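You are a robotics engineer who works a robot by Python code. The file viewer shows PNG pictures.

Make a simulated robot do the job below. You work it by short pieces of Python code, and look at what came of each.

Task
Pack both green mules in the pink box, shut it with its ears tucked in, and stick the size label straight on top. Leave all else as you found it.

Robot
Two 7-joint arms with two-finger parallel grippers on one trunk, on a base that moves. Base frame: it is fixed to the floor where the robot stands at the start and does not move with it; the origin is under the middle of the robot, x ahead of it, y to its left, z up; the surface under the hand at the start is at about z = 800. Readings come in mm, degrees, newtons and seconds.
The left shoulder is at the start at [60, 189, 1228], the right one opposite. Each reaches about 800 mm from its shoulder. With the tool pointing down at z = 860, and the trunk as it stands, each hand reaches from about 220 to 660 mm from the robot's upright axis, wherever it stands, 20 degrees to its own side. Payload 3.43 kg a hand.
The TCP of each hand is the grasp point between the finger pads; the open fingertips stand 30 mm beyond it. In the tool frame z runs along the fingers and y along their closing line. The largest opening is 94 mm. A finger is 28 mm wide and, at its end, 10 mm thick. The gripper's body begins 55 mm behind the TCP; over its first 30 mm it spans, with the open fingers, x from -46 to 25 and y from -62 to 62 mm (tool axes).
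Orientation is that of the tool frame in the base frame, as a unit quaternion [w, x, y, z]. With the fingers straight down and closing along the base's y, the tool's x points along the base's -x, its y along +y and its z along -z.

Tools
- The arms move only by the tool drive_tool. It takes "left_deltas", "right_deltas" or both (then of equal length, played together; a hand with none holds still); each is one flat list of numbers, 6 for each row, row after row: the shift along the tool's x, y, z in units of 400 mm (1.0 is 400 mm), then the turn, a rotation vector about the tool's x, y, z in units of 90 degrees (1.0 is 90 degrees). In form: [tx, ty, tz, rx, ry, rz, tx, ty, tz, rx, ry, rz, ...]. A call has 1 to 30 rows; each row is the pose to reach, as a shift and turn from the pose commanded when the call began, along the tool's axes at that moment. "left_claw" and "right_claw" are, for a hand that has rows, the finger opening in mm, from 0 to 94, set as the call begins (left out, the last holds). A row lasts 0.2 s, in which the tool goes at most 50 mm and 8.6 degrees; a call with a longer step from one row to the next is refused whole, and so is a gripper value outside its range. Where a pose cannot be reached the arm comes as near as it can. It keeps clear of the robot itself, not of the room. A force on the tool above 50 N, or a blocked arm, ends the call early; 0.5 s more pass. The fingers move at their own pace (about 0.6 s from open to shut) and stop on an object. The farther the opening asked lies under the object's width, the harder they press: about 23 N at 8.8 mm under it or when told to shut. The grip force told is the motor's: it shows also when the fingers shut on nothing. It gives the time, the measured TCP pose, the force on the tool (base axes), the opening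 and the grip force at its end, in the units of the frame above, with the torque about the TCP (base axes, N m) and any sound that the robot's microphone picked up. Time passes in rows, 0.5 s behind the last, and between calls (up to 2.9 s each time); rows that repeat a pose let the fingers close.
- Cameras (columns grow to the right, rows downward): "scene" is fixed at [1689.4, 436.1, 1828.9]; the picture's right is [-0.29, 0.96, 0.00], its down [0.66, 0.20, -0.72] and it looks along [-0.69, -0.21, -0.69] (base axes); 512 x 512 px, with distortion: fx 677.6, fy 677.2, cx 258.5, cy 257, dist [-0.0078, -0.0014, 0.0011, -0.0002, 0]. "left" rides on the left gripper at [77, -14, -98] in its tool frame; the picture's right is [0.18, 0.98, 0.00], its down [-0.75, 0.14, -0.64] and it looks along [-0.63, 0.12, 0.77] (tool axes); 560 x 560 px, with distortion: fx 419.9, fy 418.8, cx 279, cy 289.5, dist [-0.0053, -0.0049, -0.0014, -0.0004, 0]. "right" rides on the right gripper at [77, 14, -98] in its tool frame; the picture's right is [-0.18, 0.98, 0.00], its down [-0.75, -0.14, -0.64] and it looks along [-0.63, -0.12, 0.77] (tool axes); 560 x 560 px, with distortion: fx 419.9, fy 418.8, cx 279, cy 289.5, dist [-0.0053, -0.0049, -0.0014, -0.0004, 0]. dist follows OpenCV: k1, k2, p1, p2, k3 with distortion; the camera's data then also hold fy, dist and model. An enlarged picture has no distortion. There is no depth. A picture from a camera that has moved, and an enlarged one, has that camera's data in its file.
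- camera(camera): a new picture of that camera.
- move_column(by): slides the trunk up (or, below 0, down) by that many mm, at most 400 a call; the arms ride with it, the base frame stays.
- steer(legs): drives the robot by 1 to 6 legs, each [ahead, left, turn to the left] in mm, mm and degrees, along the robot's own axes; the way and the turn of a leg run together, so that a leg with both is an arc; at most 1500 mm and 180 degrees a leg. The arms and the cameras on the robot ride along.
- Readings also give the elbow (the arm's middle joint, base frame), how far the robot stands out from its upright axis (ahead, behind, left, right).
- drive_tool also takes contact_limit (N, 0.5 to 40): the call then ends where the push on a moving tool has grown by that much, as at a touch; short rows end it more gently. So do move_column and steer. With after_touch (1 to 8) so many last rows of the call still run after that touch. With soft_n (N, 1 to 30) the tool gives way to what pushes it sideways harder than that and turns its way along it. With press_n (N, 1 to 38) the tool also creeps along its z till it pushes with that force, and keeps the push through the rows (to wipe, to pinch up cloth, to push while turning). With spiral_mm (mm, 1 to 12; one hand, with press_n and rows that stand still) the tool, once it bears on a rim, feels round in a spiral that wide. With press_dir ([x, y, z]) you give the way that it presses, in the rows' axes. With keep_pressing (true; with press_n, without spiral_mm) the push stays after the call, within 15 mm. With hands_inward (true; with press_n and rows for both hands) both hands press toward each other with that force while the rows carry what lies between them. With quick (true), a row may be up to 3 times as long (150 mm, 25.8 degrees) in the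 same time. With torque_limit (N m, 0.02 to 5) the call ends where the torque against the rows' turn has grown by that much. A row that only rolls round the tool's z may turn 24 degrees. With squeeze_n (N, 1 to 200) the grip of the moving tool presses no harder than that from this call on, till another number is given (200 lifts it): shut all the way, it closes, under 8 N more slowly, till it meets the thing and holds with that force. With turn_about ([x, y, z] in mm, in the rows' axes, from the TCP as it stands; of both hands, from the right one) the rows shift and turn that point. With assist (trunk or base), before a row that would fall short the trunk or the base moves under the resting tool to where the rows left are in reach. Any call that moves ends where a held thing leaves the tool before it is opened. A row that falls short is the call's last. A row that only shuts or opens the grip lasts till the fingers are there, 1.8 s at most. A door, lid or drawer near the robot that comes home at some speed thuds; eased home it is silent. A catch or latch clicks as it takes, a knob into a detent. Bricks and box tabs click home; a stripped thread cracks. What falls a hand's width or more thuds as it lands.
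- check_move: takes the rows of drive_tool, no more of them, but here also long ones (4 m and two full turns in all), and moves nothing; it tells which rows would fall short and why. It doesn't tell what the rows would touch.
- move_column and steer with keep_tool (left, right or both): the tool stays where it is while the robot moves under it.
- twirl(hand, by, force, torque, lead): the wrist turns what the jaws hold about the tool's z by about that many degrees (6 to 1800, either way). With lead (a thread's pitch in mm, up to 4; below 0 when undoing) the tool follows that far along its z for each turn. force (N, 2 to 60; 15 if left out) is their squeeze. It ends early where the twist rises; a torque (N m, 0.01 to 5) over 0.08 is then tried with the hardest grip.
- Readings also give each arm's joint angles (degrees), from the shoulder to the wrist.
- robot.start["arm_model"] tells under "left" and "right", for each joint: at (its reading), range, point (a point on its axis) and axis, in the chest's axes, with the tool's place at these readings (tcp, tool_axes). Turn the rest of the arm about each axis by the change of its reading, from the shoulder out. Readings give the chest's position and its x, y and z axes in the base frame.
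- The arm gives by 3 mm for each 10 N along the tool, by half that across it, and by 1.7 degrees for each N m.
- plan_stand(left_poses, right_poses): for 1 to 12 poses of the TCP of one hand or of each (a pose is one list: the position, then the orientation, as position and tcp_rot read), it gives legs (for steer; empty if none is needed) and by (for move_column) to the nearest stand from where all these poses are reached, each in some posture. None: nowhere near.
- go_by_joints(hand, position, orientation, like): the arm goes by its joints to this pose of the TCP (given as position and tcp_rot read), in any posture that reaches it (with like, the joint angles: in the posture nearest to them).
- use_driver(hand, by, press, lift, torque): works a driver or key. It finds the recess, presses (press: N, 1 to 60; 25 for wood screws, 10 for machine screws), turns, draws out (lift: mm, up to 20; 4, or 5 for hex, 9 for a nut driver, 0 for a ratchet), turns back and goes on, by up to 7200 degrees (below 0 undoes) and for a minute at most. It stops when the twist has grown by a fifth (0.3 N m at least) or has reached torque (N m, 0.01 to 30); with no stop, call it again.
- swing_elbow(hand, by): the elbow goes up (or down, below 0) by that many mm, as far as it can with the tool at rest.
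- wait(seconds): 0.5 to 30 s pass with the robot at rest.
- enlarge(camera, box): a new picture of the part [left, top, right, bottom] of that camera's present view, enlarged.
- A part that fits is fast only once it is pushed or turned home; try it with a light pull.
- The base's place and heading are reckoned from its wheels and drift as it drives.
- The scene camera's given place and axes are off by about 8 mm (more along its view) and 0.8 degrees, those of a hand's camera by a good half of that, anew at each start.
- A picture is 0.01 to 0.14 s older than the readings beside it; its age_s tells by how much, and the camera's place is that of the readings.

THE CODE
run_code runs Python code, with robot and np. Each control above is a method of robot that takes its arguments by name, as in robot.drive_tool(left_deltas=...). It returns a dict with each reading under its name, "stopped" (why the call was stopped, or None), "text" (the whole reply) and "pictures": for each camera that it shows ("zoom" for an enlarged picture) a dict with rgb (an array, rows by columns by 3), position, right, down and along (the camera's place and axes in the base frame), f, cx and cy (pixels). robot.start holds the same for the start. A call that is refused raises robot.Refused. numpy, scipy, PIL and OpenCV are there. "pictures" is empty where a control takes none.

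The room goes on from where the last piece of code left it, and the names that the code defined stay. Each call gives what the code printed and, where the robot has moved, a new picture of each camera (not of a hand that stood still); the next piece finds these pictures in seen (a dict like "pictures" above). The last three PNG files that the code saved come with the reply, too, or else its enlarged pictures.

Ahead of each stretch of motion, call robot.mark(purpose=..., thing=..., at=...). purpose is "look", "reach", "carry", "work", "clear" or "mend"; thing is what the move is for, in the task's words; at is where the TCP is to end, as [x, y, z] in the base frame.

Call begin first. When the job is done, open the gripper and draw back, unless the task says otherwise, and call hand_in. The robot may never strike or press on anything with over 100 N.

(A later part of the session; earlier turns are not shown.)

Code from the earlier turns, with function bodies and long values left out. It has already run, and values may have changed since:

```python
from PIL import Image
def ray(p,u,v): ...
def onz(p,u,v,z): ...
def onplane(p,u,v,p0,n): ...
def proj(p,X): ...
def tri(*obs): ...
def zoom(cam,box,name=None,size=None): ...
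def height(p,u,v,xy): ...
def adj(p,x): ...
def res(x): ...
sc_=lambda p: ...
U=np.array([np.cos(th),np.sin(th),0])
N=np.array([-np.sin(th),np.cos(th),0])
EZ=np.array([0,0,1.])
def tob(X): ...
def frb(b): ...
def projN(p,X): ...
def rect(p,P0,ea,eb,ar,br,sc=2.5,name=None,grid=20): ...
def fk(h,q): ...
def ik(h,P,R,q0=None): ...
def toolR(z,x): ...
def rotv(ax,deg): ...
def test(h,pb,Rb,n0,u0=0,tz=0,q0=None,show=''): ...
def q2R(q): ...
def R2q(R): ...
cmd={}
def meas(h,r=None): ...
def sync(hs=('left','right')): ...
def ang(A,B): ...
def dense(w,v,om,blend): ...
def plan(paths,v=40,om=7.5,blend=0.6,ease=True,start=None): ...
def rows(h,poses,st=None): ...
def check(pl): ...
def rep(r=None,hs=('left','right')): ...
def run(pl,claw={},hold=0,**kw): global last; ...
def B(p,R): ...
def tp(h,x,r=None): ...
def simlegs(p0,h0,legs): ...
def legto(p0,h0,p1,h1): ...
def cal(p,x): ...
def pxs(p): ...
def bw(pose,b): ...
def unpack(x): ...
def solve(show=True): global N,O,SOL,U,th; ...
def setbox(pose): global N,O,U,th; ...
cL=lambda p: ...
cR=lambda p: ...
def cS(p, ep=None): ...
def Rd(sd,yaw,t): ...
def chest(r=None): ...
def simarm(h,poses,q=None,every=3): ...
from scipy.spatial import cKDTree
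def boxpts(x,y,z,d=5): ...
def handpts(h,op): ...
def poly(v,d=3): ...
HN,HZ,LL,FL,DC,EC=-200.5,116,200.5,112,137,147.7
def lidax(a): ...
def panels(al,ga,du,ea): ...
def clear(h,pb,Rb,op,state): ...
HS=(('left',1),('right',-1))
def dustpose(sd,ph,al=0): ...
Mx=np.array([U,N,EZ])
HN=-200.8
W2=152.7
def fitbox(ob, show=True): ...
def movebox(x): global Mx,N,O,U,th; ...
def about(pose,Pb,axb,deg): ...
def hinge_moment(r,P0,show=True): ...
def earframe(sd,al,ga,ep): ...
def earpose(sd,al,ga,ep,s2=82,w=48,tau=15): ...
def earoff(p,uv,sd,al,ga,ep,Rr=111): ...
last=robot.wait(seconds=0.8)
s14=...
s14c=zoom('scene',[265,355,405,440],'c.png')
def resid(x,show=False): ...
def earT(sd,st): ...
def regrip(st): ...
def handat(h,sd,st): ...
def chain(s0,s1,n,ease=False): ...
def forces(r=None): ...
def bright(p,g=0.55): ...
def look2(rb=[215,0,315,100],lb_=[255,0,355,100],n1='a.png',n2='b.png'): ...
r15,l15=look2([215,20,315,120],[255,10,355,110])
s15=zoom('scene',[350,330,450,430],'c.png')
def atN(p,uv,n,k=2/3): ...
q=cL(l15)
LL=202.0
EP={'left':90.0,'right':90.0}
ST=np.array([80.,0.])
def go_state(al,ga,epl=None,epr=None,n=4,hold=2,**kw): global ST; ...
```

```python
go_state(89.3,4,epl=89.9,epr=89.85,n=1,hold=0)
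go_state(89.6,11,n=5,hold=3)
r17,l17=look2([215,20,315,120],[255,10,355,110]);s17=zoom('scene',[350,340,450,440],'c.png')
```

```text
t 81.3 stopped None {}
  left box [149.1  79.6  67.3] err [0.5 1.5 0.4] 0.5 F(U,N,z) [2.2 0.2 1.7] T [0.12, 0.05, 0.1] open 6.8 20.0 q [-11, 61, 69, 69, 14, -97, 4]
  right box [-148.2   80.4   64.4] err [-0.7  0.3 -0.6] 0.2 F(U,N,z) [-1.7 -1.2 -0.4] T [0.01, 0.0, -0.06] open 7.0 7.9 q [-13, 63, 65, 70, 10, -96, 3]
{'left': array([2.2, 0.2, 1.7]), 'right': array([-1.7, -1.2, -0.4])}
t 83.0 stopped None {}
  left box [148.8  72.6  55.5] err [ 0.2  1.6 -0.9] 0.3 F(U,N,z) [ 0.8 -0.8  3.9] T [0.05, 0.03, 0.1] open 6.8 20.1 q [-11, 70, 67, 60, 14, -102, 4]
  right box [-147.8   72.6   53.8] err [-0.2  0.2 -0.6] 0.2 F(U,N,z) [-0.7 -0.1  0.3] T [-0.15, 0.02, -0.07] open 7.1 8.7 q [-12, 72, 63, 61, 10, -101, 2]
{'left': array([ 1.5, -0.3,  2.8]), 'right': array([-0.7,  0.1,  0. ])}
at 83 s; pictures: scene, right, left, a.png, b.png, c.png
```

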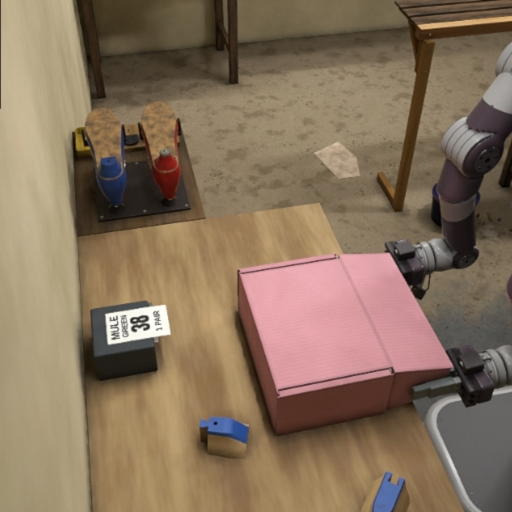

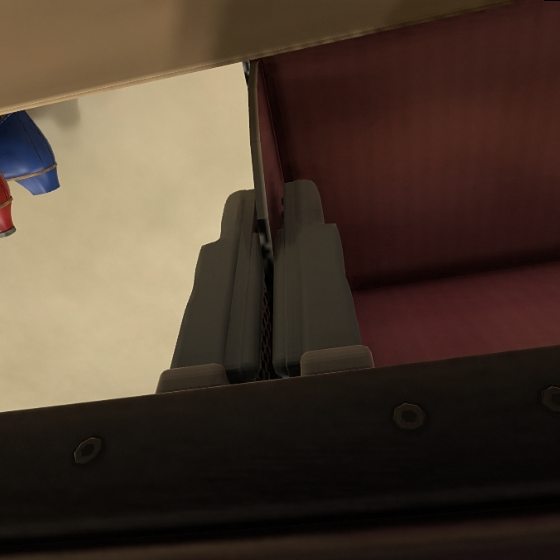

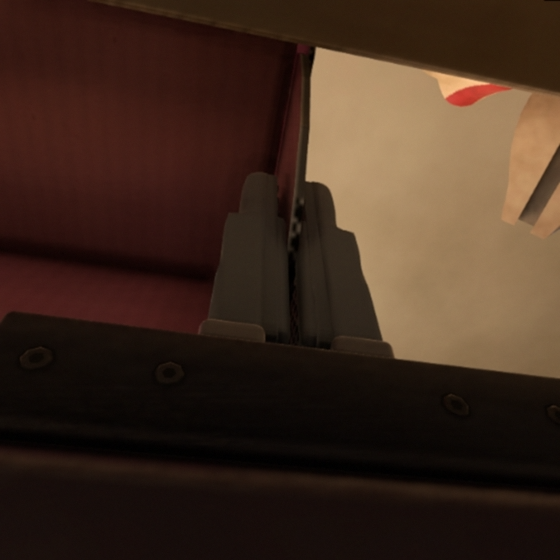

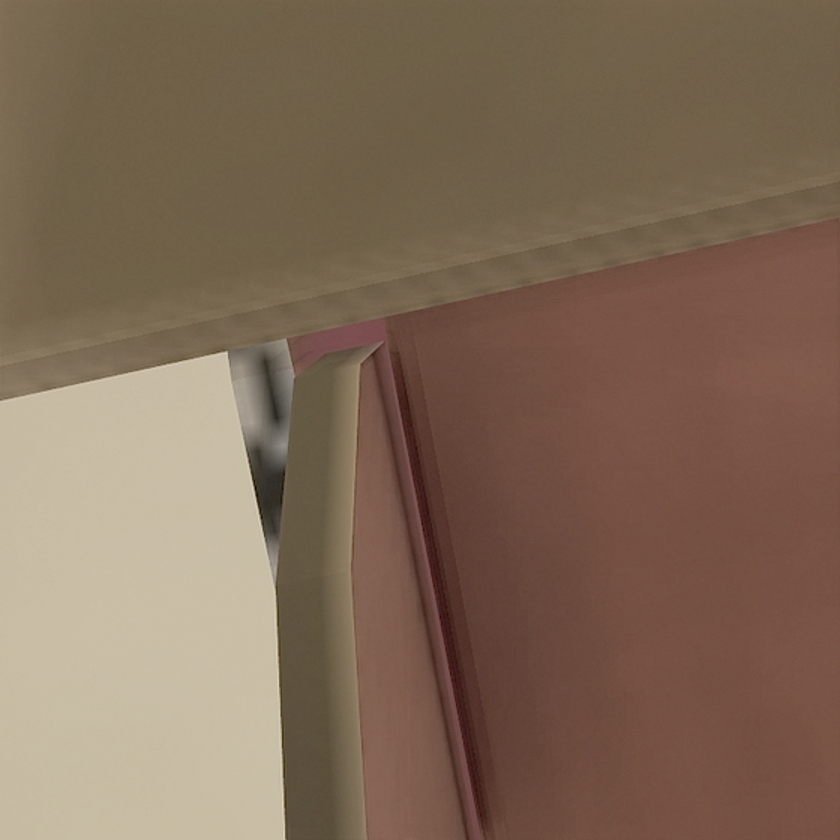

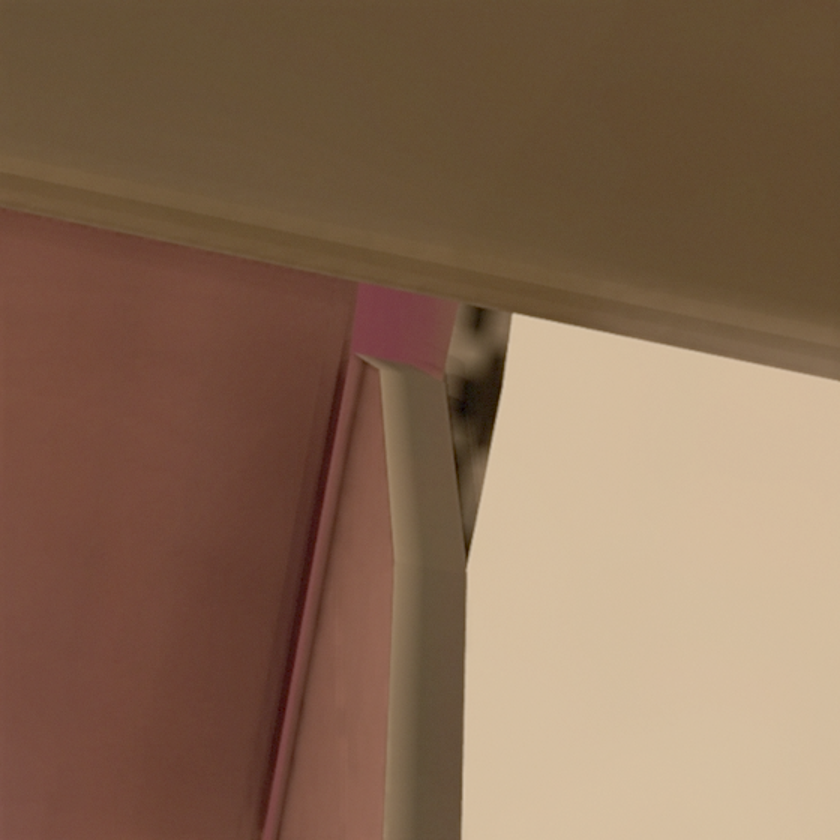

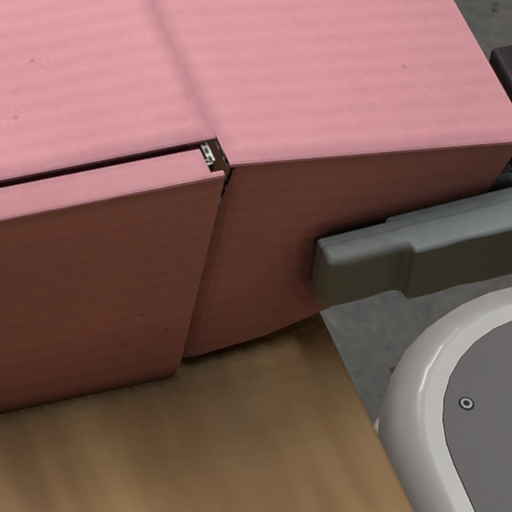

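```python
pl={h:[handat(h,sd,(89.7,g,EP[h])) for g in (15,19,23,25)] for h,sd in HS}
ck=check(pl);print(ck)
for h,sd in HS: print(clear(h,tob(pl[h][-1][0]),Mx@pl[h][-1][1],7,(90,25,90,90)))
simarm('right',pl['right'])
if 'every row' in ck:
    go_state(89.7,25,n=5,hold=3);print(last['text']);s18=zoom('scene',[330,235,470,440],'c.png')
```

```text
every row is in reach
{'fingers-flap': 22, 'fingers-ear': 3, 'fingers-tray': 22, 'fingers-table': 24, 'body-flap': 12, 'body-ear': 14}
{'fingers-flap': 24, 'fingers-ear': 3, 'fingers-tray': 23, 'fingers-table': 22, 'body-flap': 13, 'body-ear': 15}
0 err 0.0 dq 5 [ -13.   77.   61.   56.   10. -103.    2.] tcp [-148.   68.   49.] wrist [-150.  273.   51.] elb [-144.  243.  322.]
3 err 0.0 dq 3 [ -12.   90.   54.   44.    9. -107.    1.] tcp [-148.   55.   39.] wrist [-150.  257.    5.] elb [-149.  254.  277.]
t 84.7 stopped None {}
  left box [148.2  54.5  40.2] err [ 0.2  0.3 -0.6] 0.3 F(U,N,z) [5.1 1.3 2.2] T [-0.17, 0.06, 0.11] open 6.8 19.9 q [-10, 89, 60, 40, 12, -109, 2]
  right box [-148.7   54.3   36.9] err [-0.6 -0.9 -1.7] 0.3 F(U,N,z) [-2.7  0.5  3.5] T [0.06, 0.0, -0.08] open 7.1 8.4 q [-12, 91, 54, 43, 9, -107, 1]
{'left': array([4.3, 0.9, 2. ]), 'right': array([-2.5,  0. ,  3.1])}
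t: 84.7
left_position: [930.1, 520.8, 840.2]
left_tcp_rot: [0.661, 0.327, 0.552, -0.389]
left_wrist_force: [3.8, 3.6, 2.2]
left_mean force: [3.29, 2.92, 1.99]
left_torque: [-0.18, -0.03, 0.11]
left_opening: 6.8
left_gripper_force: 19.9
left_joint angles: [-9.7, 88.8, 60.0, 39.9, 12.3, -108.6, 1.7]
left_elbow: [833.9, 690.5, 1076.4]
right_position: [671.4, 375.1, 836.9]
right_tcp_rot: [0.659, 0.321, 0.56, -0.385]
right_wrist_force: [-2.6, -0.9, 3.5]
right_mean force: [-2.19, -1.21, 3.13]
right_torque: [0.05, 0.03, -0.08]
right_opening: 7.1
right_gripper_force: 8.4
right_joint angles: [-11.5, 90.6, 54.2, 43.1, 8.6, -107.4, 0.8]
right_elbow: [571.9, 547.0, 1075.7]
left joints allow a turn about the tool's z of: [170.0, -170.0]
right joints allow a turn about the tool's z of: [170.0, -170.0]
trunk travel left (down, up): [-798.0, 192.0]
robot x, y, heading: [575.1, 859.5, -63.2]
stands out: [510.0, 249.0, 265.0, 266.0]
chest position: [576.8, 861.1, 1227.3]
chest axes: [[0.4495, -0.8933, -0.001], [0.8933, 0.4495, -0.0003], [0.0007, -0.0008, 1.0]]
at 85 s; pictures: scene, right, left, c.png
```

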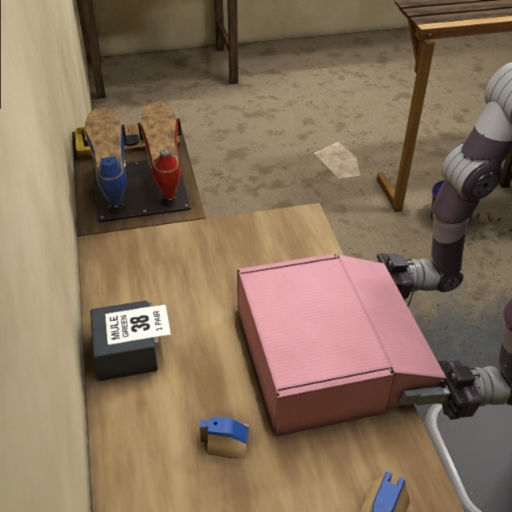

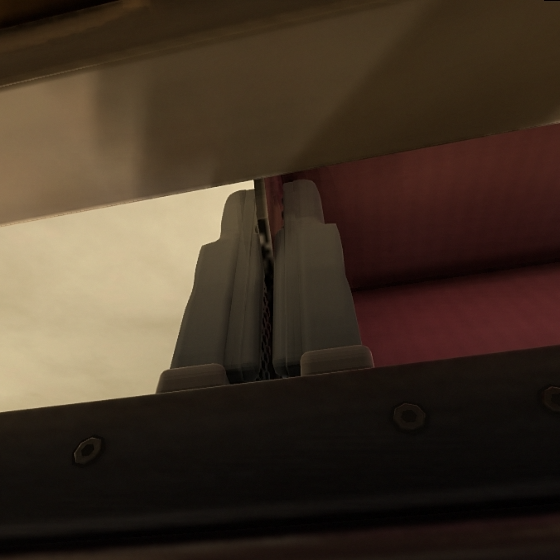

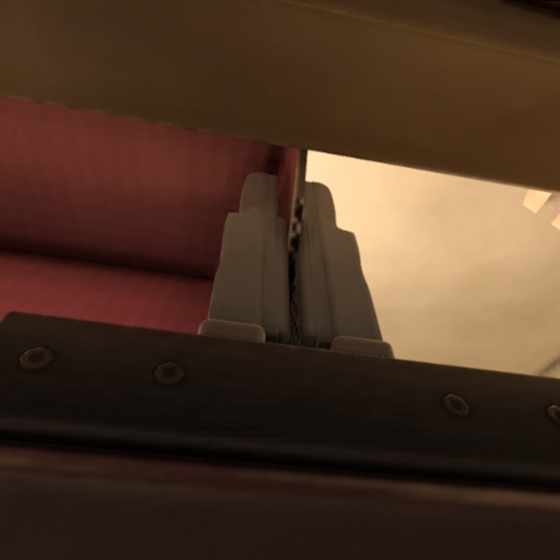

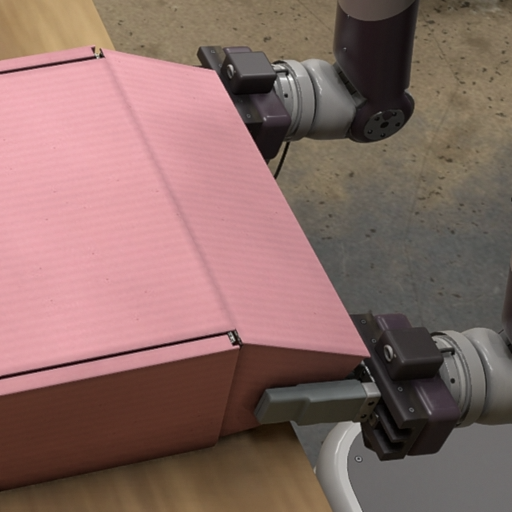

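```python
def Rpitch(t): t=np.radians(t);return toolR([0,-np.cos(t),-np.sin(t)],[0,np.sin(t),-np.cos(t)])
def pusher(u,ga,gap=0,t=40,s2=78):
    d2,n2=lidax(90+ga);R=Rpitch(t);a=np.radians(ga+t)
    tip=np.array([u,HN+LL,HZ])+s2*d2-n2*(1.4+gap+13*abs(np.cos(a)))
    return tip-30*R[:,2],R
p0=tob(cmd['right'][0])
w1=[B([p0[0],95,38],Rpitch(5)),B([p0[0]+2,142,46],Rpitch(18))]
w2=[B([-125,150,95],Rpitch(32)),B(*pusher(-75,25,gap=28)),B(*pusher(-70,25,gap=3))]
pa=plan({'right':w1},v=28,om=7,blend=.4,ease=False);pb=plan({'right':w2},v=28,om=7,blend=.5,start={'right':pa['right'][-1]})
for p,R in pa['right']: print(tob(p).round(0),clear('right',tob(p),Mx@R,20,(90,25,90,90)))
for p,R in pb['right']: print(tob(p).round(0),clear('right',tob(p),Mx@R,2,(90,25,90,90)))
print(check({'right':pa['right']+pb['right']}));simarm('right',pa['right']+pb['right'],every=2);
```

```text
[-148.   74.   38.] {'fingers-flap': 18, 'fingers-ear': 10, 'fingers-table': 25}
[-148.   93.   39.] {'fingers-flap': 15, 'fingers-ear': 10, 'fingers-table': 22}
[-147.  117.   42.] {'fingers-flap': 15, 'fingers-ear': 9}
[-146.  142.   46.] {'fingers-flap': 20, 'fingers-ear': 18}
[-140.  144.   60.] {'fingers-flap': 11, 'fingers-ear': 13}
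[-129.  147.   83.] {'fingers-flap': 16, 'fingers-ear': 19}
[-115.  142.  102.] {'fingers-flap': 21}
[-98. 128. 116.] {'fingers-flap': 21}
[-81. 114. 126.] {'fingers-flap': 24}
[-73. 104. 119.] {'fingers-flap': 13}
[-70.  99. 111.] {'fingers-flap': 4}
every row is in reach
0 err 0.0 dq 8 [ -13.   83.   59.   51.   10. -106.    2.] tcp [-148.   74.   38.] wrist [-149.  279.   29.] elb [-144.  251.  300.]
2 err 0.0 dq 8 [ -16.   70.   66.   67.   14. -101.    5.] tcp [-147.  117.   42.] wrist [-147.  318.   81.] elb [-130.  248.  344.]
4 err 0.0 dq 7 [-20.  57.  69.  82.  16. -94.   8.] tcp [-140.  144.   60.] wrist [-140.  334.  137.] elb [-111.  245.  393.]
6 err 0.0 dq 9 [-26.  40.  63.  99.  20. -78.   9.] tcp [-115.  142.  102.] wrist [-115.  313.  215.] elb [-87. 247. 478.]
8 err 0.0 dq 8 [-30.  34.  55. 103.  24. -62.   6.] tcp [-81. 114. 126.] wrist [-81. 273. 255.] elb [-71. 255. 527.]
10 err 0.0 dq 2 [-30.  38.  53.  98.  25. -58.   5.] tcp [-70.  99. 111.] wrist [-70. 256. 243.] elb [-66. 249. 516.]
at 85 s; pictures: scene
```

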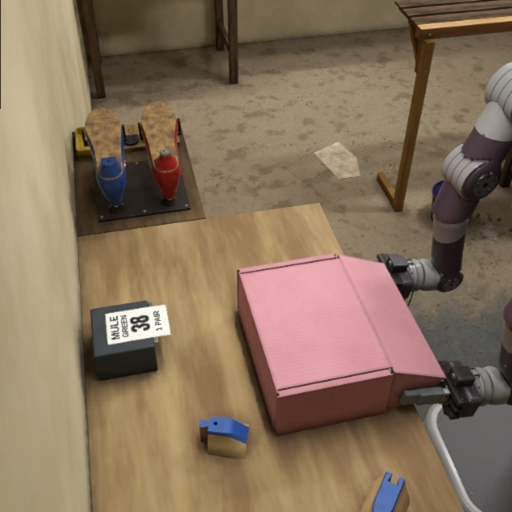

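```python
robot.mark(purpose='reach',thing='front flap of the pink box',at=pb['right'][-1][0].tolist())
run({'right':[cmd['right']]*2+pa['right']},claw={'right':20},squeeze_n=200)
if not last['stopped']: run(pb,claw={'right':0},hold=2)
rep();print(forces());s19=zoom('scene',[330,235,470,440],'c.png');r19=zoom('right',[190,130,370,310],'a.png')
```

```text
t 89.8 stopped None {}
  left box [147.6  54.3  40.3] err [-0.2 -0.2 -0.5] 0.3 F(U,N,z) [2.2 1.2 3.4] T [0.0, 0.02, 0.15] open 6.8 20.0 q [-10, 89, 60, 40, 13, -108, 2]
  right box [-69.7 100.7 109.2] err [-0.6  1.6 -2.1] 0.3 F(U,N,z) [-0.2  0.1 -0.4] T [0.01, 0.0, 0.0] open 0.2 17.7 q [-30, 36, 56, 96, 25, -58, 5]
{'left': array([1.9, 0.9, 3.5]), 'right': array([-0.1, -0.4, -0.2])}
at 90 s; pictures: scene, right, c.png, a.png
```

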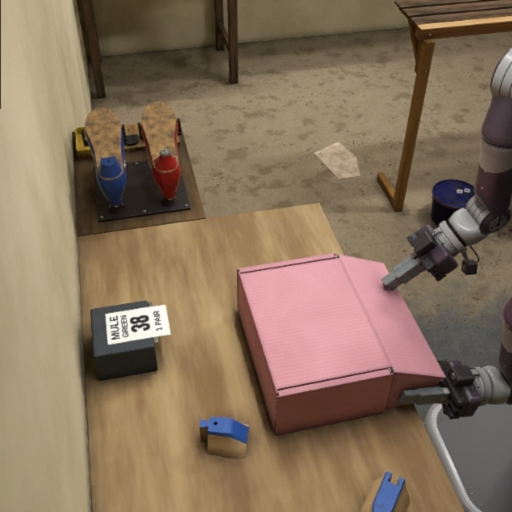

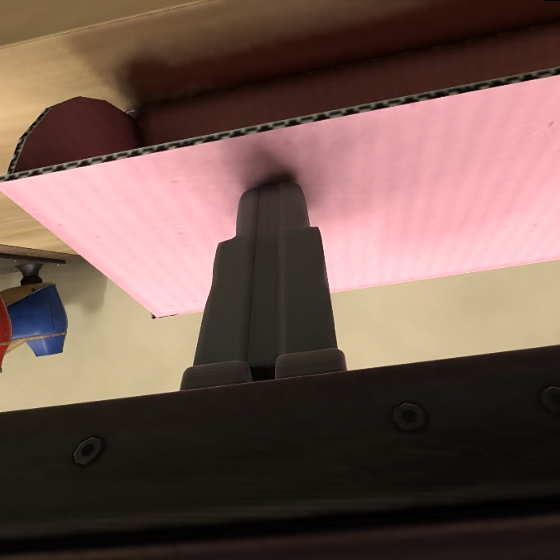

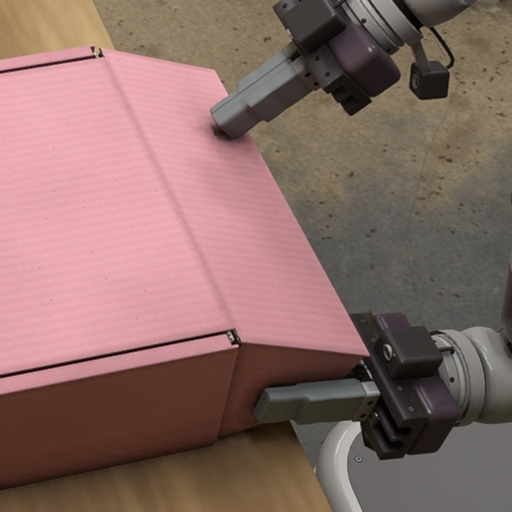

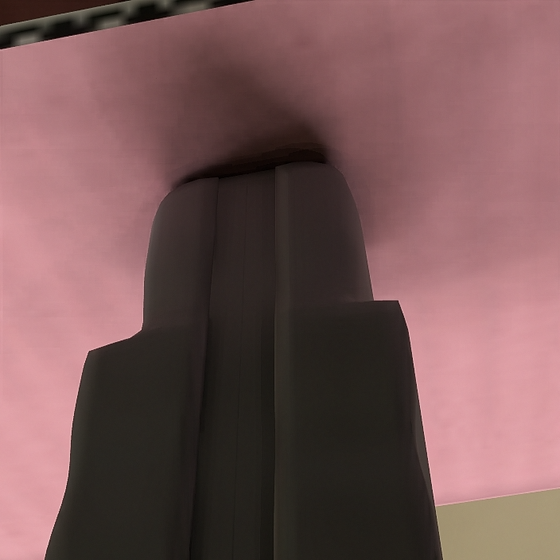

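```python
p0=tob(cmd['left'][0]);R40=Rpitch(40)
def lidtip(u,n,gap,t=40):
    R=Rpitch(t);return np.array([u,n,117.6+gap+13*np.cos(np.radians(t))])-30*R[:,2],R
pa=plan({'left':[B([p0[0],95,39],Rpitch(5)),B([p0[0]-2,143,47],Rpitch(18))]},v=28,om=7,blend=.4,ease=False)
pb=plan({'left':[B([130,152,100],Rpitch(32)),B([95,85,170],R40),B(*lidtip(80,-25,25)),B(*lidtip(80,-25,3))]},v=32,om=7,blend=.5,start={'left':pa['left'][-1]})
worst=99
for p,R in pa['left']+pb['left'][:-2]:
    c=clear('left',tob(p),Mx@R,20,(90,26,90,90));worst=min([worst]+list(c.values()))
ck=check({'left':pa['left']+pb['left']});print(ck,worst);simarm('left',pa['left']+pb['left'],every=4)
if 'every row' in ck and worst>=7:
    robot.mark(purpose='reach',thing='lid of the pink box',at=pb['left'][-1][0].tolist())
    pr=B(*pusher(-70,25.5,gap=0))
    run({'left':[cmd['left']]*3+pa['left'],'right':[pr]*(3+len(pa['left']))},claw={'left':20},squeeze_n=200)
    if not last['stopped']:
        nb=len(pb['left']);gs=np.interp(np.arange(nb),[0,2,nb-1],[25.5,25.5,42])
        run({'left':pb['left'],'right':[B(*pusher(-70,g)) for g in gs]},claw={'left':0},hold=2)
    rep();print(forces());s20=zoom('scene',[300,235,470,440],'c.png')
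```

```text
every row is in reach 9
0 err 0.0 dq 8 [ -11.   81.   65.   48.   14. -106.    3.] tcp [148.  73.  40.] wrist [149. 278.  30.] elb [141. 247. 301.]
4 err 0.0 dq 8 [-20.  54.  75.  79.  21. -94.  11.] tcp [141. 146.  63.] wrist [141. 335. 140.] elb [103. 246. 395.]
8 err 0.0 dq 9 [-22.  25.  59. 106.  22. -61.   5.] tcp [103.  99. 155.] wrist [103. 260. 282.] elb [ 98. 249. 554.]
12 err 0.0 dq 4 [-18.  33.  47.  92.  23. -43.  -4.] tcp [ 80.   1. 160.] wrist [ 81. 158. 291.] elb [105. 224. 555.]
13 err 0.0 dq 2 [-18.  35.  47.  91.  23. -43.  -4.] tcp [ 80.  -2. 150.] wrist [ 80. 155. 282.] elb [104. 220. 545.]
t 94.9 stopped None {}
  left box [ 80.4  -1.5 147.8] err [ 0.1  0.7 -2. ] 0.4 F(U,N,z) [-0.2  0.5  0.1] T [-0.01, -0.0, 0.02] open 0.0 18.3 q [-18, 32, 54, 85, 24, -42, -5]
  right box [-70.3  84.6  86.9] err [-0.4  0.1  1.4] 0.2 F(U,N,z) [-0.5  1.1  6. ] T [-0.01, 0.04, 0.01] open 0.2 18.3 q [-29, 42, 56, 89, 24, -57, 4]
{'left': array([-0. , -0.1, -0.3]), 'right': array([-0.9,  2. ,  5.9])}
at 95 s; pictures: scene, right, left, c.png
```

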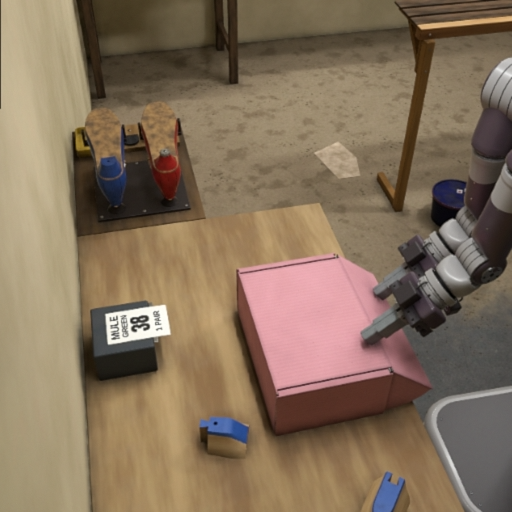

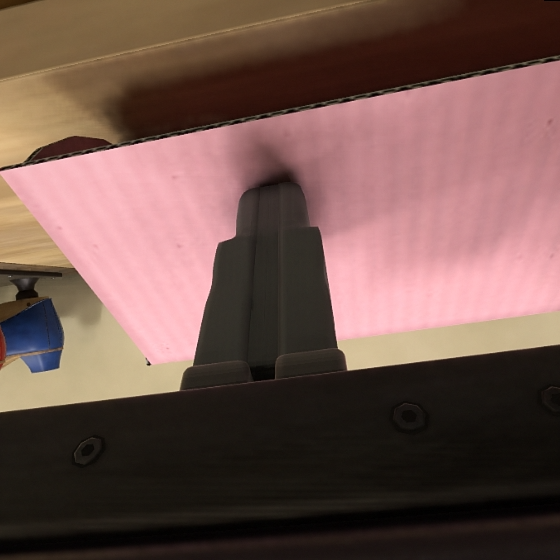

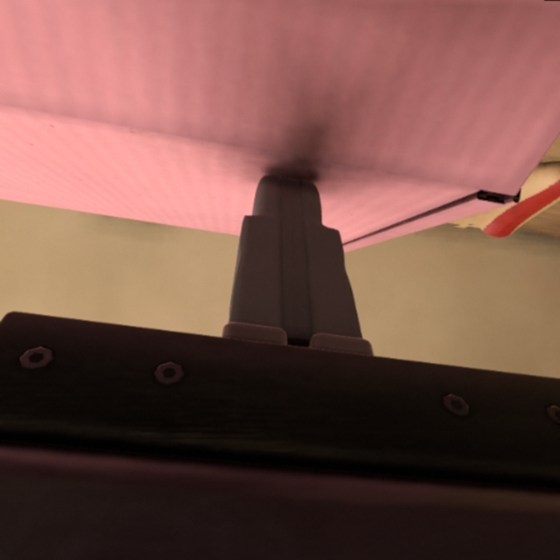

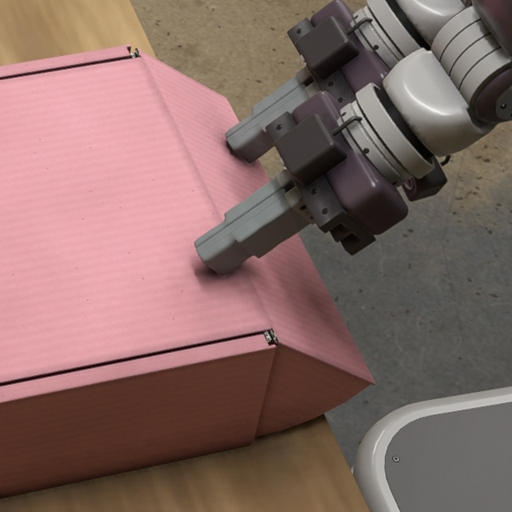

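```python
robot.mark(purpose='work',thing='lid of the pink box',at=B(*lidtip(80,-25,0))[0].tolist())
dn=(cmd['left'][1].T@np.array([0,0,-1.])).tolist()
run({'left':[cmd['left']]*4},press_n=10,press_dir=dn,keep_pressing=True);rep();print(forces())
robot.mark(purpose='work',thing='front flap of the pink box',at=B(*pusher(-70,90))[0].tolist())
pl={'right':[B(*pusher(-70,g)) for g in (46,52,58,64,70,75,79,82)]}
ck=check(pl);print(ck)
if 'every row' in ck:
    run(pl,hold=2);rep();print(forces());s21=zoom('scene',[300,235,470,440],'c.png')
```

```text
t 95.9 stopped None {}
  left box [ 77.9  -3.6 146.3] err [-1.1 -2.4 -3.5] 0.7 F(U,N,z) [-0.1 -0.4 10.5] T [-0.14, -0.01, 0.02] open 0.0 18.1 q [-18, 33, 54, 84, 24, -43, -5]
  right box [-70.3  84.6  86.9] err [-0.4  0.1  1.4] 0.2 F(U,N,z) [-0.3  0.9  5.9] T [-0.03, 0.01, -0.03] open 0.2 17.6 q [-29, 43, 56, 89, 24, -57, 4]
{'left': array([ 0.2, -0.1,  7.7]), 'right': array([-1.1,  1.6,  4.7])}
every row is in reach
t 98.0 stopped None {}
  left box [ 78.5  -2.  147.3] err [-1.3 -0.7 -2.5] 0.7 F(U,N,z) [-0.1  0.5  8.9] T [-0.13, 0.02, 0.01] open 0.0 18.4 q [-18, 33, 54, 84, 24, -43, -5]
  right box [-68.6  47.2  60.1] err [-0.7  4.1  0.9] 0.6 F(U,N,z) [0.8 6.2 6.5] T [-0.16, -0.04, 0.03] open 0.2 17.6 q [-25, 51, 52, 80, 22, -53, 1]
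{'left': array([-0.8, -0.1,  9.8]), 'right': array([0.5, 6.2, 7.1])}
at 98 s; pictures: scene, right, c.png
```

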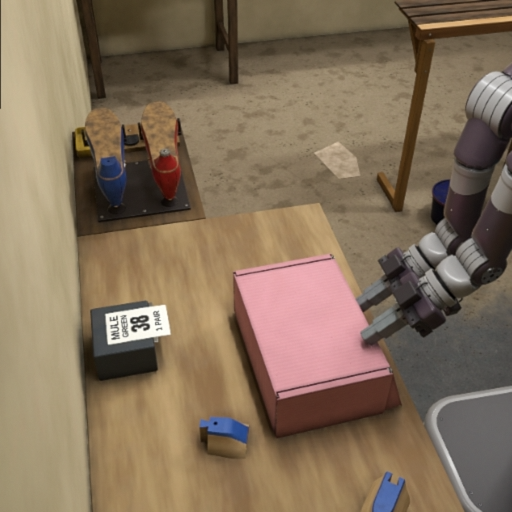

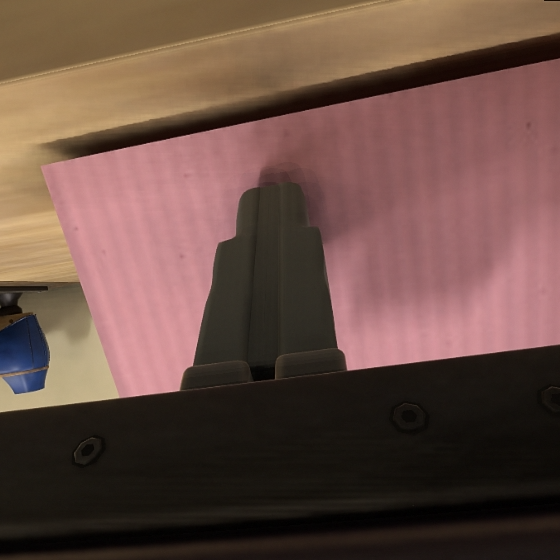

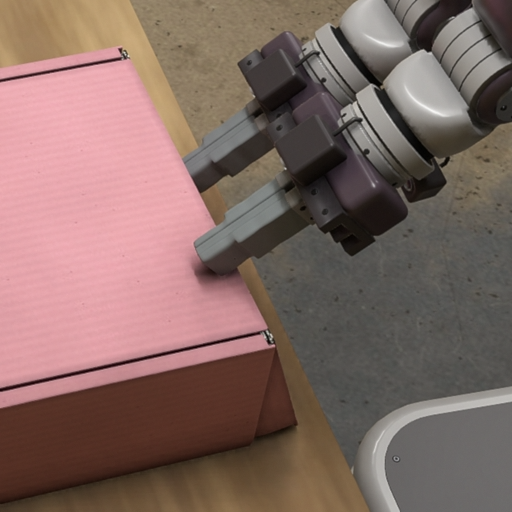

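```python
sA=zoom('scene',[265,355,405,440],'a.png');sB=zoom('scene',[222,235,352,345],'b.png')
```

```text
at 98 s; pictures: a.png, b.png
```

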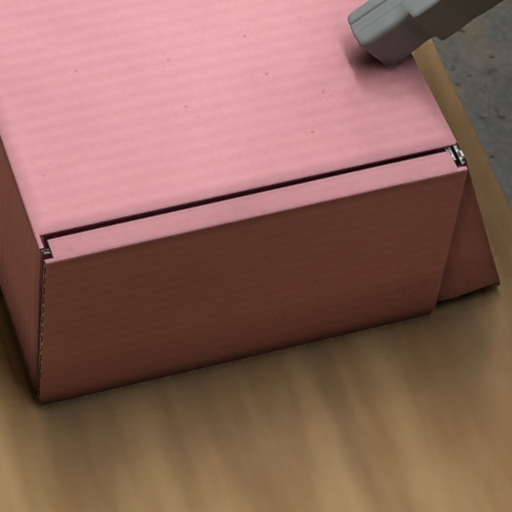

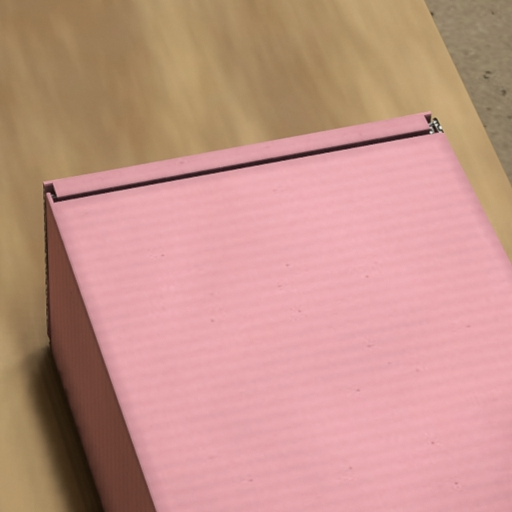

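```python
q=cS(s14c);x0=fitbox([(q,[W2,0,114.5],(472,171),1),(q,[W2,0,0],(435,316),1),(q,[W2,-200,0],(43,397),1),(q,[W2,-200,114.5],(48,254),1),(cS(s14),[-W2,-200,115],(82,221),1)])
q=cS(sA);x1=fitbox([(q,[W2,0,114.5],(468,168),1),(q,[W2,0,0],(432,313),1),(q,[W2,-200,0],(41,404),1),(q,[W2,-200,114.5],(46,262),1),(cS(sB),[-W2,-200,115],(42,182),1),(cS(sB),[-W2,0,115],(431,112),1)])
movebox(x1-x0);print('flap corner',tob(onplane(q,500,284,frb([150,0,0]),U)))
rep()
pr=tob(meas('right')[0]);print(pr,[pusher(pr[0],g,s2=80)[0] for g in (77,80,85,90)])
```

```text
shift [0.55, -0.31, 0.19] res [0.8 0.7 0.6 0.8 0.1]
shift [-1.51, -6.08, 1.78] res [1.1 0.7 0.4 1.  1.6 1.3]
flap corner [150.   37.2   5.4]
t 98.0 stopped None {}
  left box [ 80.7   1.5 147.3] err [-1.3 -0.7 -2.5] 0.7 F(U,N,z) [-0.1  0.5  8.9] T [-0.13, 0.02, 0.01] open 0.0 18.4 q [-18, 33, 54, 84, 24, -43, -5]
  right box [-65.1  54.8  60.1] err [-0.7  4.1  0.9] 0.6 F(U,N,z) [1.  6.2 6.5] T [-0.16, -0.03, 0.03] open 0.2 17.6 q [-25, 51, 52, 80, 22, -53, 1]
[-65.1  54.8  60.1] [array([-65.1,  49.3,  59. ]), array([-65.1,  45.9,  57.9]), array([-65.1,  40. ,  56.4]), array([-65.1,  33.9,  55.3])]
at 98 s; pictures: none, as the robot has not moved
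```

```python
robot.mark(purpose='work',thing='front flap of the pink box',at=frb([-65,33,57.5]).tolist())
pL=cmd['left'];dn=(pL[1].T@np.array([0,0,-1.])).tolist()
run({'left':[pL]*3},press_n=22,press_dir=dn,keep_pressing=True);rep();print(forces())
p0=tob(cmd['right'][0]);R0=cmd['right'][1]
pl={'right':[(frb([p0[0],n,z]),R0) for n,z in zip(np.linspace(p0[1],28,8)[1:],np.interp(np.arange(7),[0,4],[p0[2],57.5]))]}
run(pl,hold=2,contact_limit=7);rep();print(forces());sA2=zoom('scene',[265,355,405,440],'a.png');sB2=zoom('scene',[222,235,352,345],'b.png')
```

```text
t 99.0 stopped None {}
  left box [ 80.1   0.5 145.9] err [-1.3 -1.9 -3.9] 1.5 F(U,N,z) [-0.2 -0.3 21. ] T [-0.33, -0.01, 0.0] open 0.0 18.5 q [-18, 34, 54, 84, 24, -43, -4]
  right box [-65.3  54.8  60. ] err [-0.9  4.   0.8] 0.5 F(U,N,z) [2.  4.1 5. ] T [-0.15, -0.03, 0.03] open 0.2 17.8 q [-25, 51, 52, 79, 21, -52, 1]
{'left': array([-0.1,  0.6, 18. ]), 'right': array([1.4, 5. , 4.6])}
t: 100.1
left_position: [898.5, 434.8, 947.3]
left_tcp_rot: [0.376, 0.454, 0.777, -0.221]
left_wrist_force: [0.1, -0.4, 22.0]
left_still pressing with: 22
left_torque: [-0.27, -0.17, 0.01]
left_opening: 0.0
left_gripper_force: 18.2
left_joint angles: [-18.2, 33.4, 54.1, 83.8, 23.7, -43.5, -4.3]
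left_elbow: [809.5, 648.1, 1336.7]
right_position: [745.8, 401.7, 859.7]
right_tcp_rot: [0.366, 0.457, 0.782, -0.213]
right_wrist_force: [-0.6, 1.5, 0.0]
right_torque: [0.01, -0.05, -0.02]
right_opening: 0.2
right_gripper_force: 17.9
right_joint angles: [-24.9, 51.1, 51.7, 78.9, 21.5, -51.6, 0.9]
right_
t 100.1 stopped stopped in row 3 (right hand): the force on the tool changed by as much as was asked; the commanded pose now lies on the row's line, as far along as the tool got {}
  left box [ 80.5  -1.4 147.3] err [ 0.1 -3.3 -2.5] 1.7 F(U,N,z) [-0.1 -0.4 22. ] T [-0.32, -0.01, 0.01] open 0.0 18.2 q [-18, 33, 54, 84, 24, -44, -4]
  right box [-67.5  48.7  59.7] err [0. 0. 0.] 0.0 F(U,N,z) [0.3 1.6 0. ] T [-0.02, -0.05, -0.02] open 0.2 17.9 q [-25, 51, 52, 79, 22, -52, 1]
{'left': array([-0.1, -0.4, 22. ]), 'right': array([0.3, 1.6, 0. ])}
at 100 s; pictures: scene, right, a.png, b.png
```

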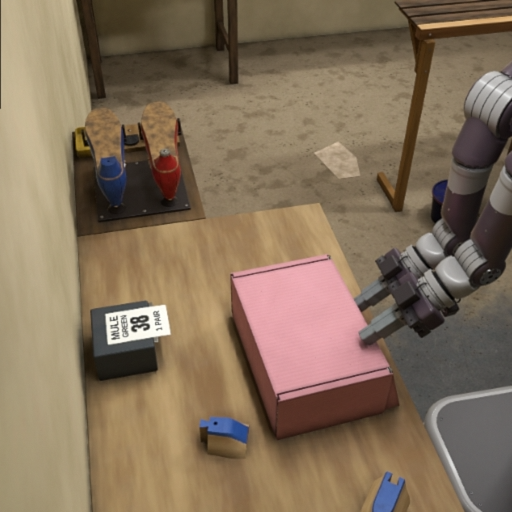

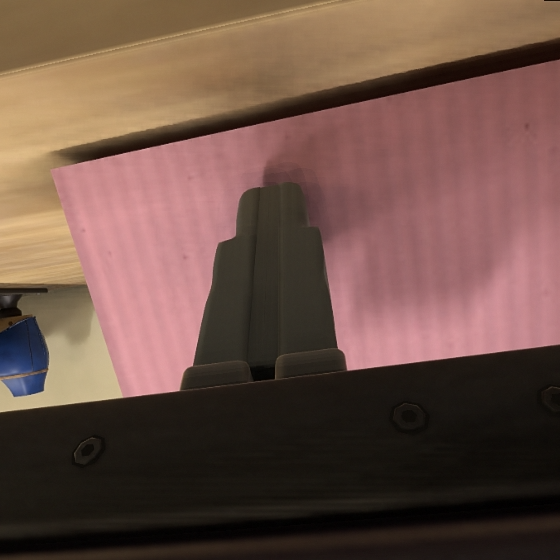

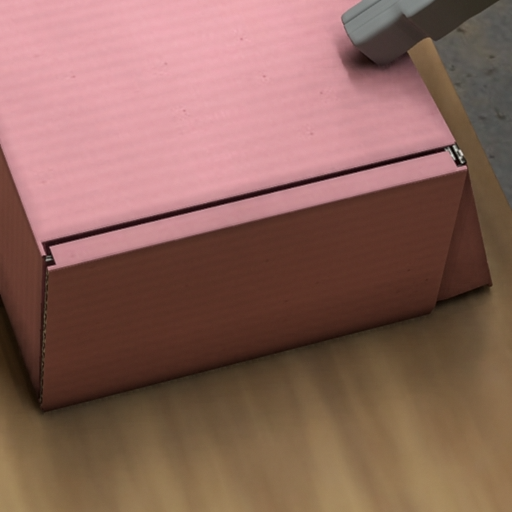

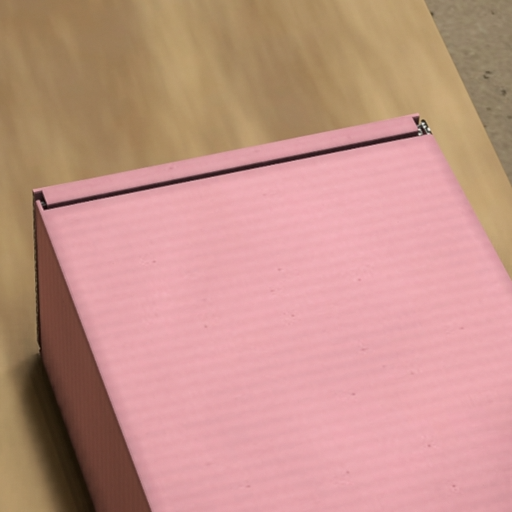

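```python
def scenefit(a,b,uv):
    qa,qb=cS(a),cS(b);P=[[W2,0,114.5],[W2,0,0],[W2,-200,0],[W2,-200,114.5],[-W2,-200,115],[-W2,0,115]]
    return fitbox([((qa if i<4 else qb),P[i],u,1) for i,u in enumerate(uv) if u is not None])
x1=scenefit(sA2,sB2,[(467,168),(431,312),(43,411),(49,268),(32,190),(419,114)]);movebox(x1-x0)
X=tob(onplane(cS(sA2),493,285,frb([150,0,0]),U));print('flap corner',X,np.degrees(np.arctan2(116-X[2],X[1]-2.6)))
def Ryp(yaw,t): return rotv(EZ,yaw)@Rpitch(t)
def handgap(pr,pl_,opr=0,opl=0):
    a=np.vstack(list(handpts('right',opr).values()))@pr[1].T+pr[0];b=np.vstack(list(handpts('left',opl).values()))@pl_[1].T+pl_[0]
    return cKDTree(a).query(b)[0].min()
def pusher2(u,ga,R,gap=0,s2=84):
    d2,n2=lidax(90+ga);c=np.array([[sx*13,sy*9,30] for sx in(1,-1) for sy in(1,-1)])@R.T
    tipc=np.array([u,HN+LL,HZ])+s2*d2-n2*(1.4+gap);P=tipc-30*R[:,2]
    return P-n2*(((P+c-tipc)@n2).max()),R
Rq=Ryp(32,22);print(Rq[:,2])
print(tob(meas('left')[0]),tob(meas('right')[0]))
wq=[(cmd['right'][0]+9*N,cmd['right'][1]),B(*pusher2(45,74,Rq,gap=10)),B(*pusher2(48,74,Rq,gap=1))]
pq=plan({'right':wq},v=25,om=7,blend=.4)
for p,R in pq['right']+[B(*pusher2(48,90,Rq))]: print(tob(p).round(0),round(handgap((p,R),meas('left'))),clear('right',tob(p),Mx@R,0,(90,74,90,90)))
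print(check({'right':pq['right']+[B(*pusher2(48,90,Rq))]}));simarm('right',pq['right']);print(tob(last['left_elbow']))
```

```text
shift [0.28, -3.51, 1.35] res [0.8 0.3 0.5 0.8 1.3 1.2]
flap corner [150.   34.3   4.3] 74.15625812611263
[ 0.5 -0.8 -0.4]
[ 80.8   0.2 147.3] [-66.1  53.2  59.7]
[-61.  60.  59.] 69 {'fingers-flap': 8}
[-47.  63.  58.] 61 {'fingers-flap': 10}
[-31.  63.  57.] 52 {'fingers-flap': 9}
[-15.  63.  55.] 42 {'fingers-flap': 9}
[ 2. 63. 54.] 34 {'fingers-flap': 9}
[18. 64. 52.] 29 {'fingers-flap': 10}
[29. 60. 50.] 28 {'fingers-flap': 7}
[33. 55. 49.] 28 {'fingers-flap': 2, 'fingers-tray': 22, 'fingers-table': 24}
[33. 35. 43.] 33 {'fingers-flap': 0, 'fingers-tray': 2, 'fingers-table': 19}
every row is in reach
0 err 0.0 dq 2 [-25.  51.  53.  79.  20. -54.   2.] tcp [-61.  60.  59.] wrist [-59. 220. 188.] elb [-67. 239. 460.]
3 err 0.0 dq 6 [-25.  56.  55.  74.   3. -65.   2.] tcp [-15.  63.  55.] wrist [-65. 233. 158.] elb [-68. 241. 431.]
6 err 0.0 dq 4 [-24.  63.  54.  66. -13. -71.  -1.] tcp [29. 60. 50.] wrist [-69. 222. 129.] elb [-74. 239. 401.]
7 err 0.0 dq 1 [-24.  65.  53.  65. -14. -70.  -1.] tcp [33. 55. 49.] wrist [-67. 216. 125.] elb [-74. 238. 397.]
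[118.7 228.2 536.7]
at 100 s; pictures: scene
```

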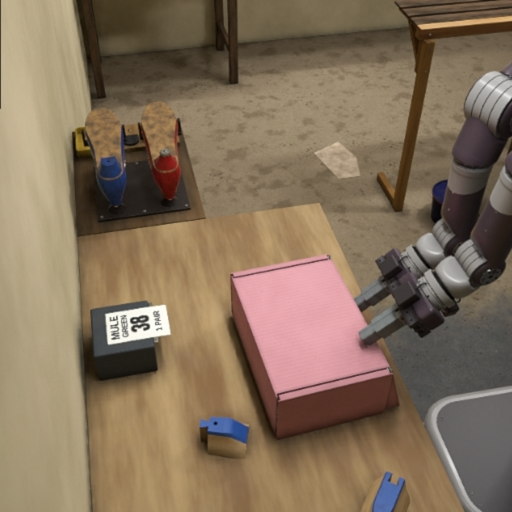

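```python
robot.mark(purpose='work',thing='front flap of the pink box',at=B(*pusher2(48,90,Rq))[0].tolist())
pl={'right':pq['right']+[B(*pusher2(48,g,Rq)) for g in (77,81,84,87)]}
run(pl,hold=2);rep();print(forces())
sA3=zoom('scene',[265,355,405,440],'a.png');sB3=zoom('scene',[222,235,352,345],'b.png')
```

```text
t 103.0 stopped None {}
  left box [ 80.5   1.5 146.5] err [-0.9 -2.4 -3.3] 1.7 F(U,N,z) [ 0.8 -0.5 22.8] T [-0.35, -0.01, 0.0] open 0.0 18.3 q [-18, 34, 54, 84, 24, -44, -4]
  right box [33.2 45.2 44.2] err [-3.4  5.4  0.3] 0.5 F(U,N,z) [0.6 8.  5.7] T [-0.17, -0.05, 0.09] open 0.2 17.4 q [-23, 66, 52, 63, -15, -69, 0]
{'left': array([ 0.5,  0.7, 22.8]), 'right': array([0.2, 8. , 4.8])}
at 103 s; pictures: scene, right, a.png, b.png
```

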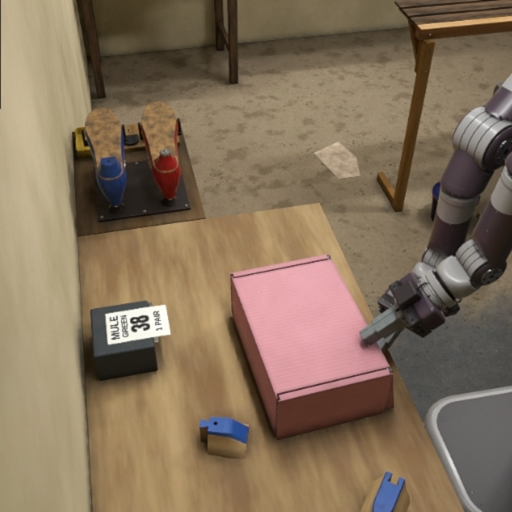

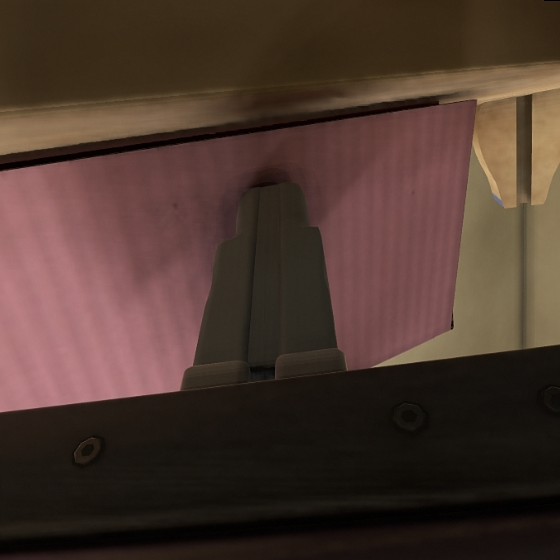

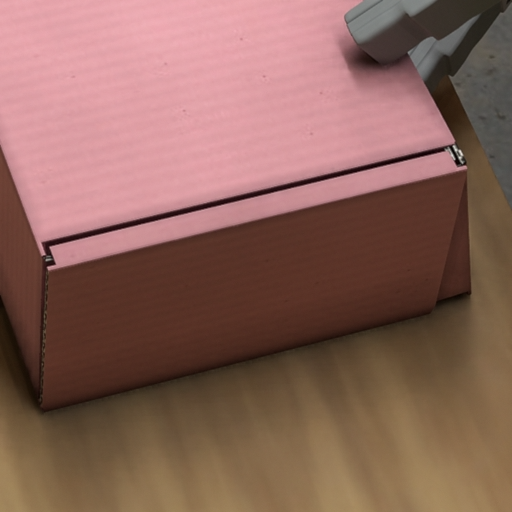

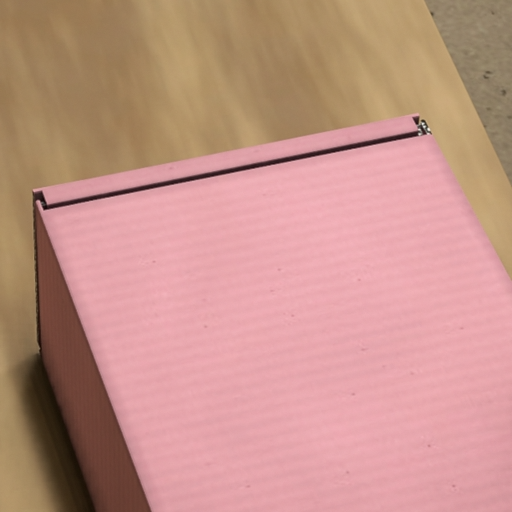

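```python
pR=cmd['right'];dn=(pR[1].T@(-N)).tolist()
run({'right':[pR]*9},press_n=16,press_dir=dn);rep();print(forces());print(last['text'])
sA4=zoom('scene',[265,355,405,440],'a.png');sB4=zoom('scene',[222,235,352,345],'b.png')
print('flap corner before',tob(onplane(cS(sA3),470,293,frb([150,0,0]),U)))
```

```text
t 105.1 stopped None {}
  left box [ 80.    1.7 146.5] err [-1.4 -2.4 -3.3] 1.8 F(U,N,z) [-1.  -0.2 21.2] T [-0.31, 0.05, -0.01] open 0.0 17.9 q [-18, 34, 54, 84, 24, -44, -4]
  right box [33.9 36.3 43.6] err [ 1.9 -1.8 -0.3] 0.4 F(U,N,z) [-2.  13.   4.4] T [-0.1, -0.05, 0.05] open 0.2 18.0 q [-22, 67, 50, 61, -16, -67, 0]
{'left': array([ 0.2, -0.3, 22.2]), 'right': array([-0.3, 10.1,  4.3])}
t: 105.1
left_position: [897.0, 435.7, 946.5]
left_tcp_rot: [0.377, 0.454, 0.777, -0.221]
left_wrist_force: [-0.8, -0.7, 21.2]
left_mean force: [0.36, -0.14, 22.16]
left_still pressing with: 22
left_torque: [-0.29, -0.12, -0.01]
left_opening: 0.0
left_gripper_force: 17.9
left_joint angles: [-18.2, 33.7, 54.1, 83.6, 23.7, -43.6, -4.3]
left_elbow: [814.3, 650.8, 1337.2]
right_position: [839.5, 440.5, 843.6]
right_tcp_rot: [0.545, 0.183, 0.809, -0.126]
right_wrist_force: [-8.6, 9.9, 4.4]
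right_mean force: [-5.6, 8.42, 4.31]
right_torque: [-0.06, -0.1, 0.05]
right_opening: 0.2
right_gripper_force: 18.0
right_joint angles: [-22.2, 67.1, 50.4, 61.4, -15.6, -66.9, 0.1]
right_elbow: [642.5, 546.1, 1191.2]
right joints allow a turn about the tool's z of: [170.0, -170.0]
trunk travel left (down, up): [-804.0, 186.0]
robot x, y, heading: [575.1, 859.5, -63.2]
stands out: [558.0, 249.0, 271.0, 275.0]
chest position: [574.4, 864.3, 1231.2]
chest axes: [[0.4494, -0.8933, 0.0024], [0.8933, 0.4494, 0.0006], [-0.0016, 0.0018, 1.0]]
flap corner before [150.   22.3   2.2]
at 105 s; pictures: scene, right, a.png, b.png
```

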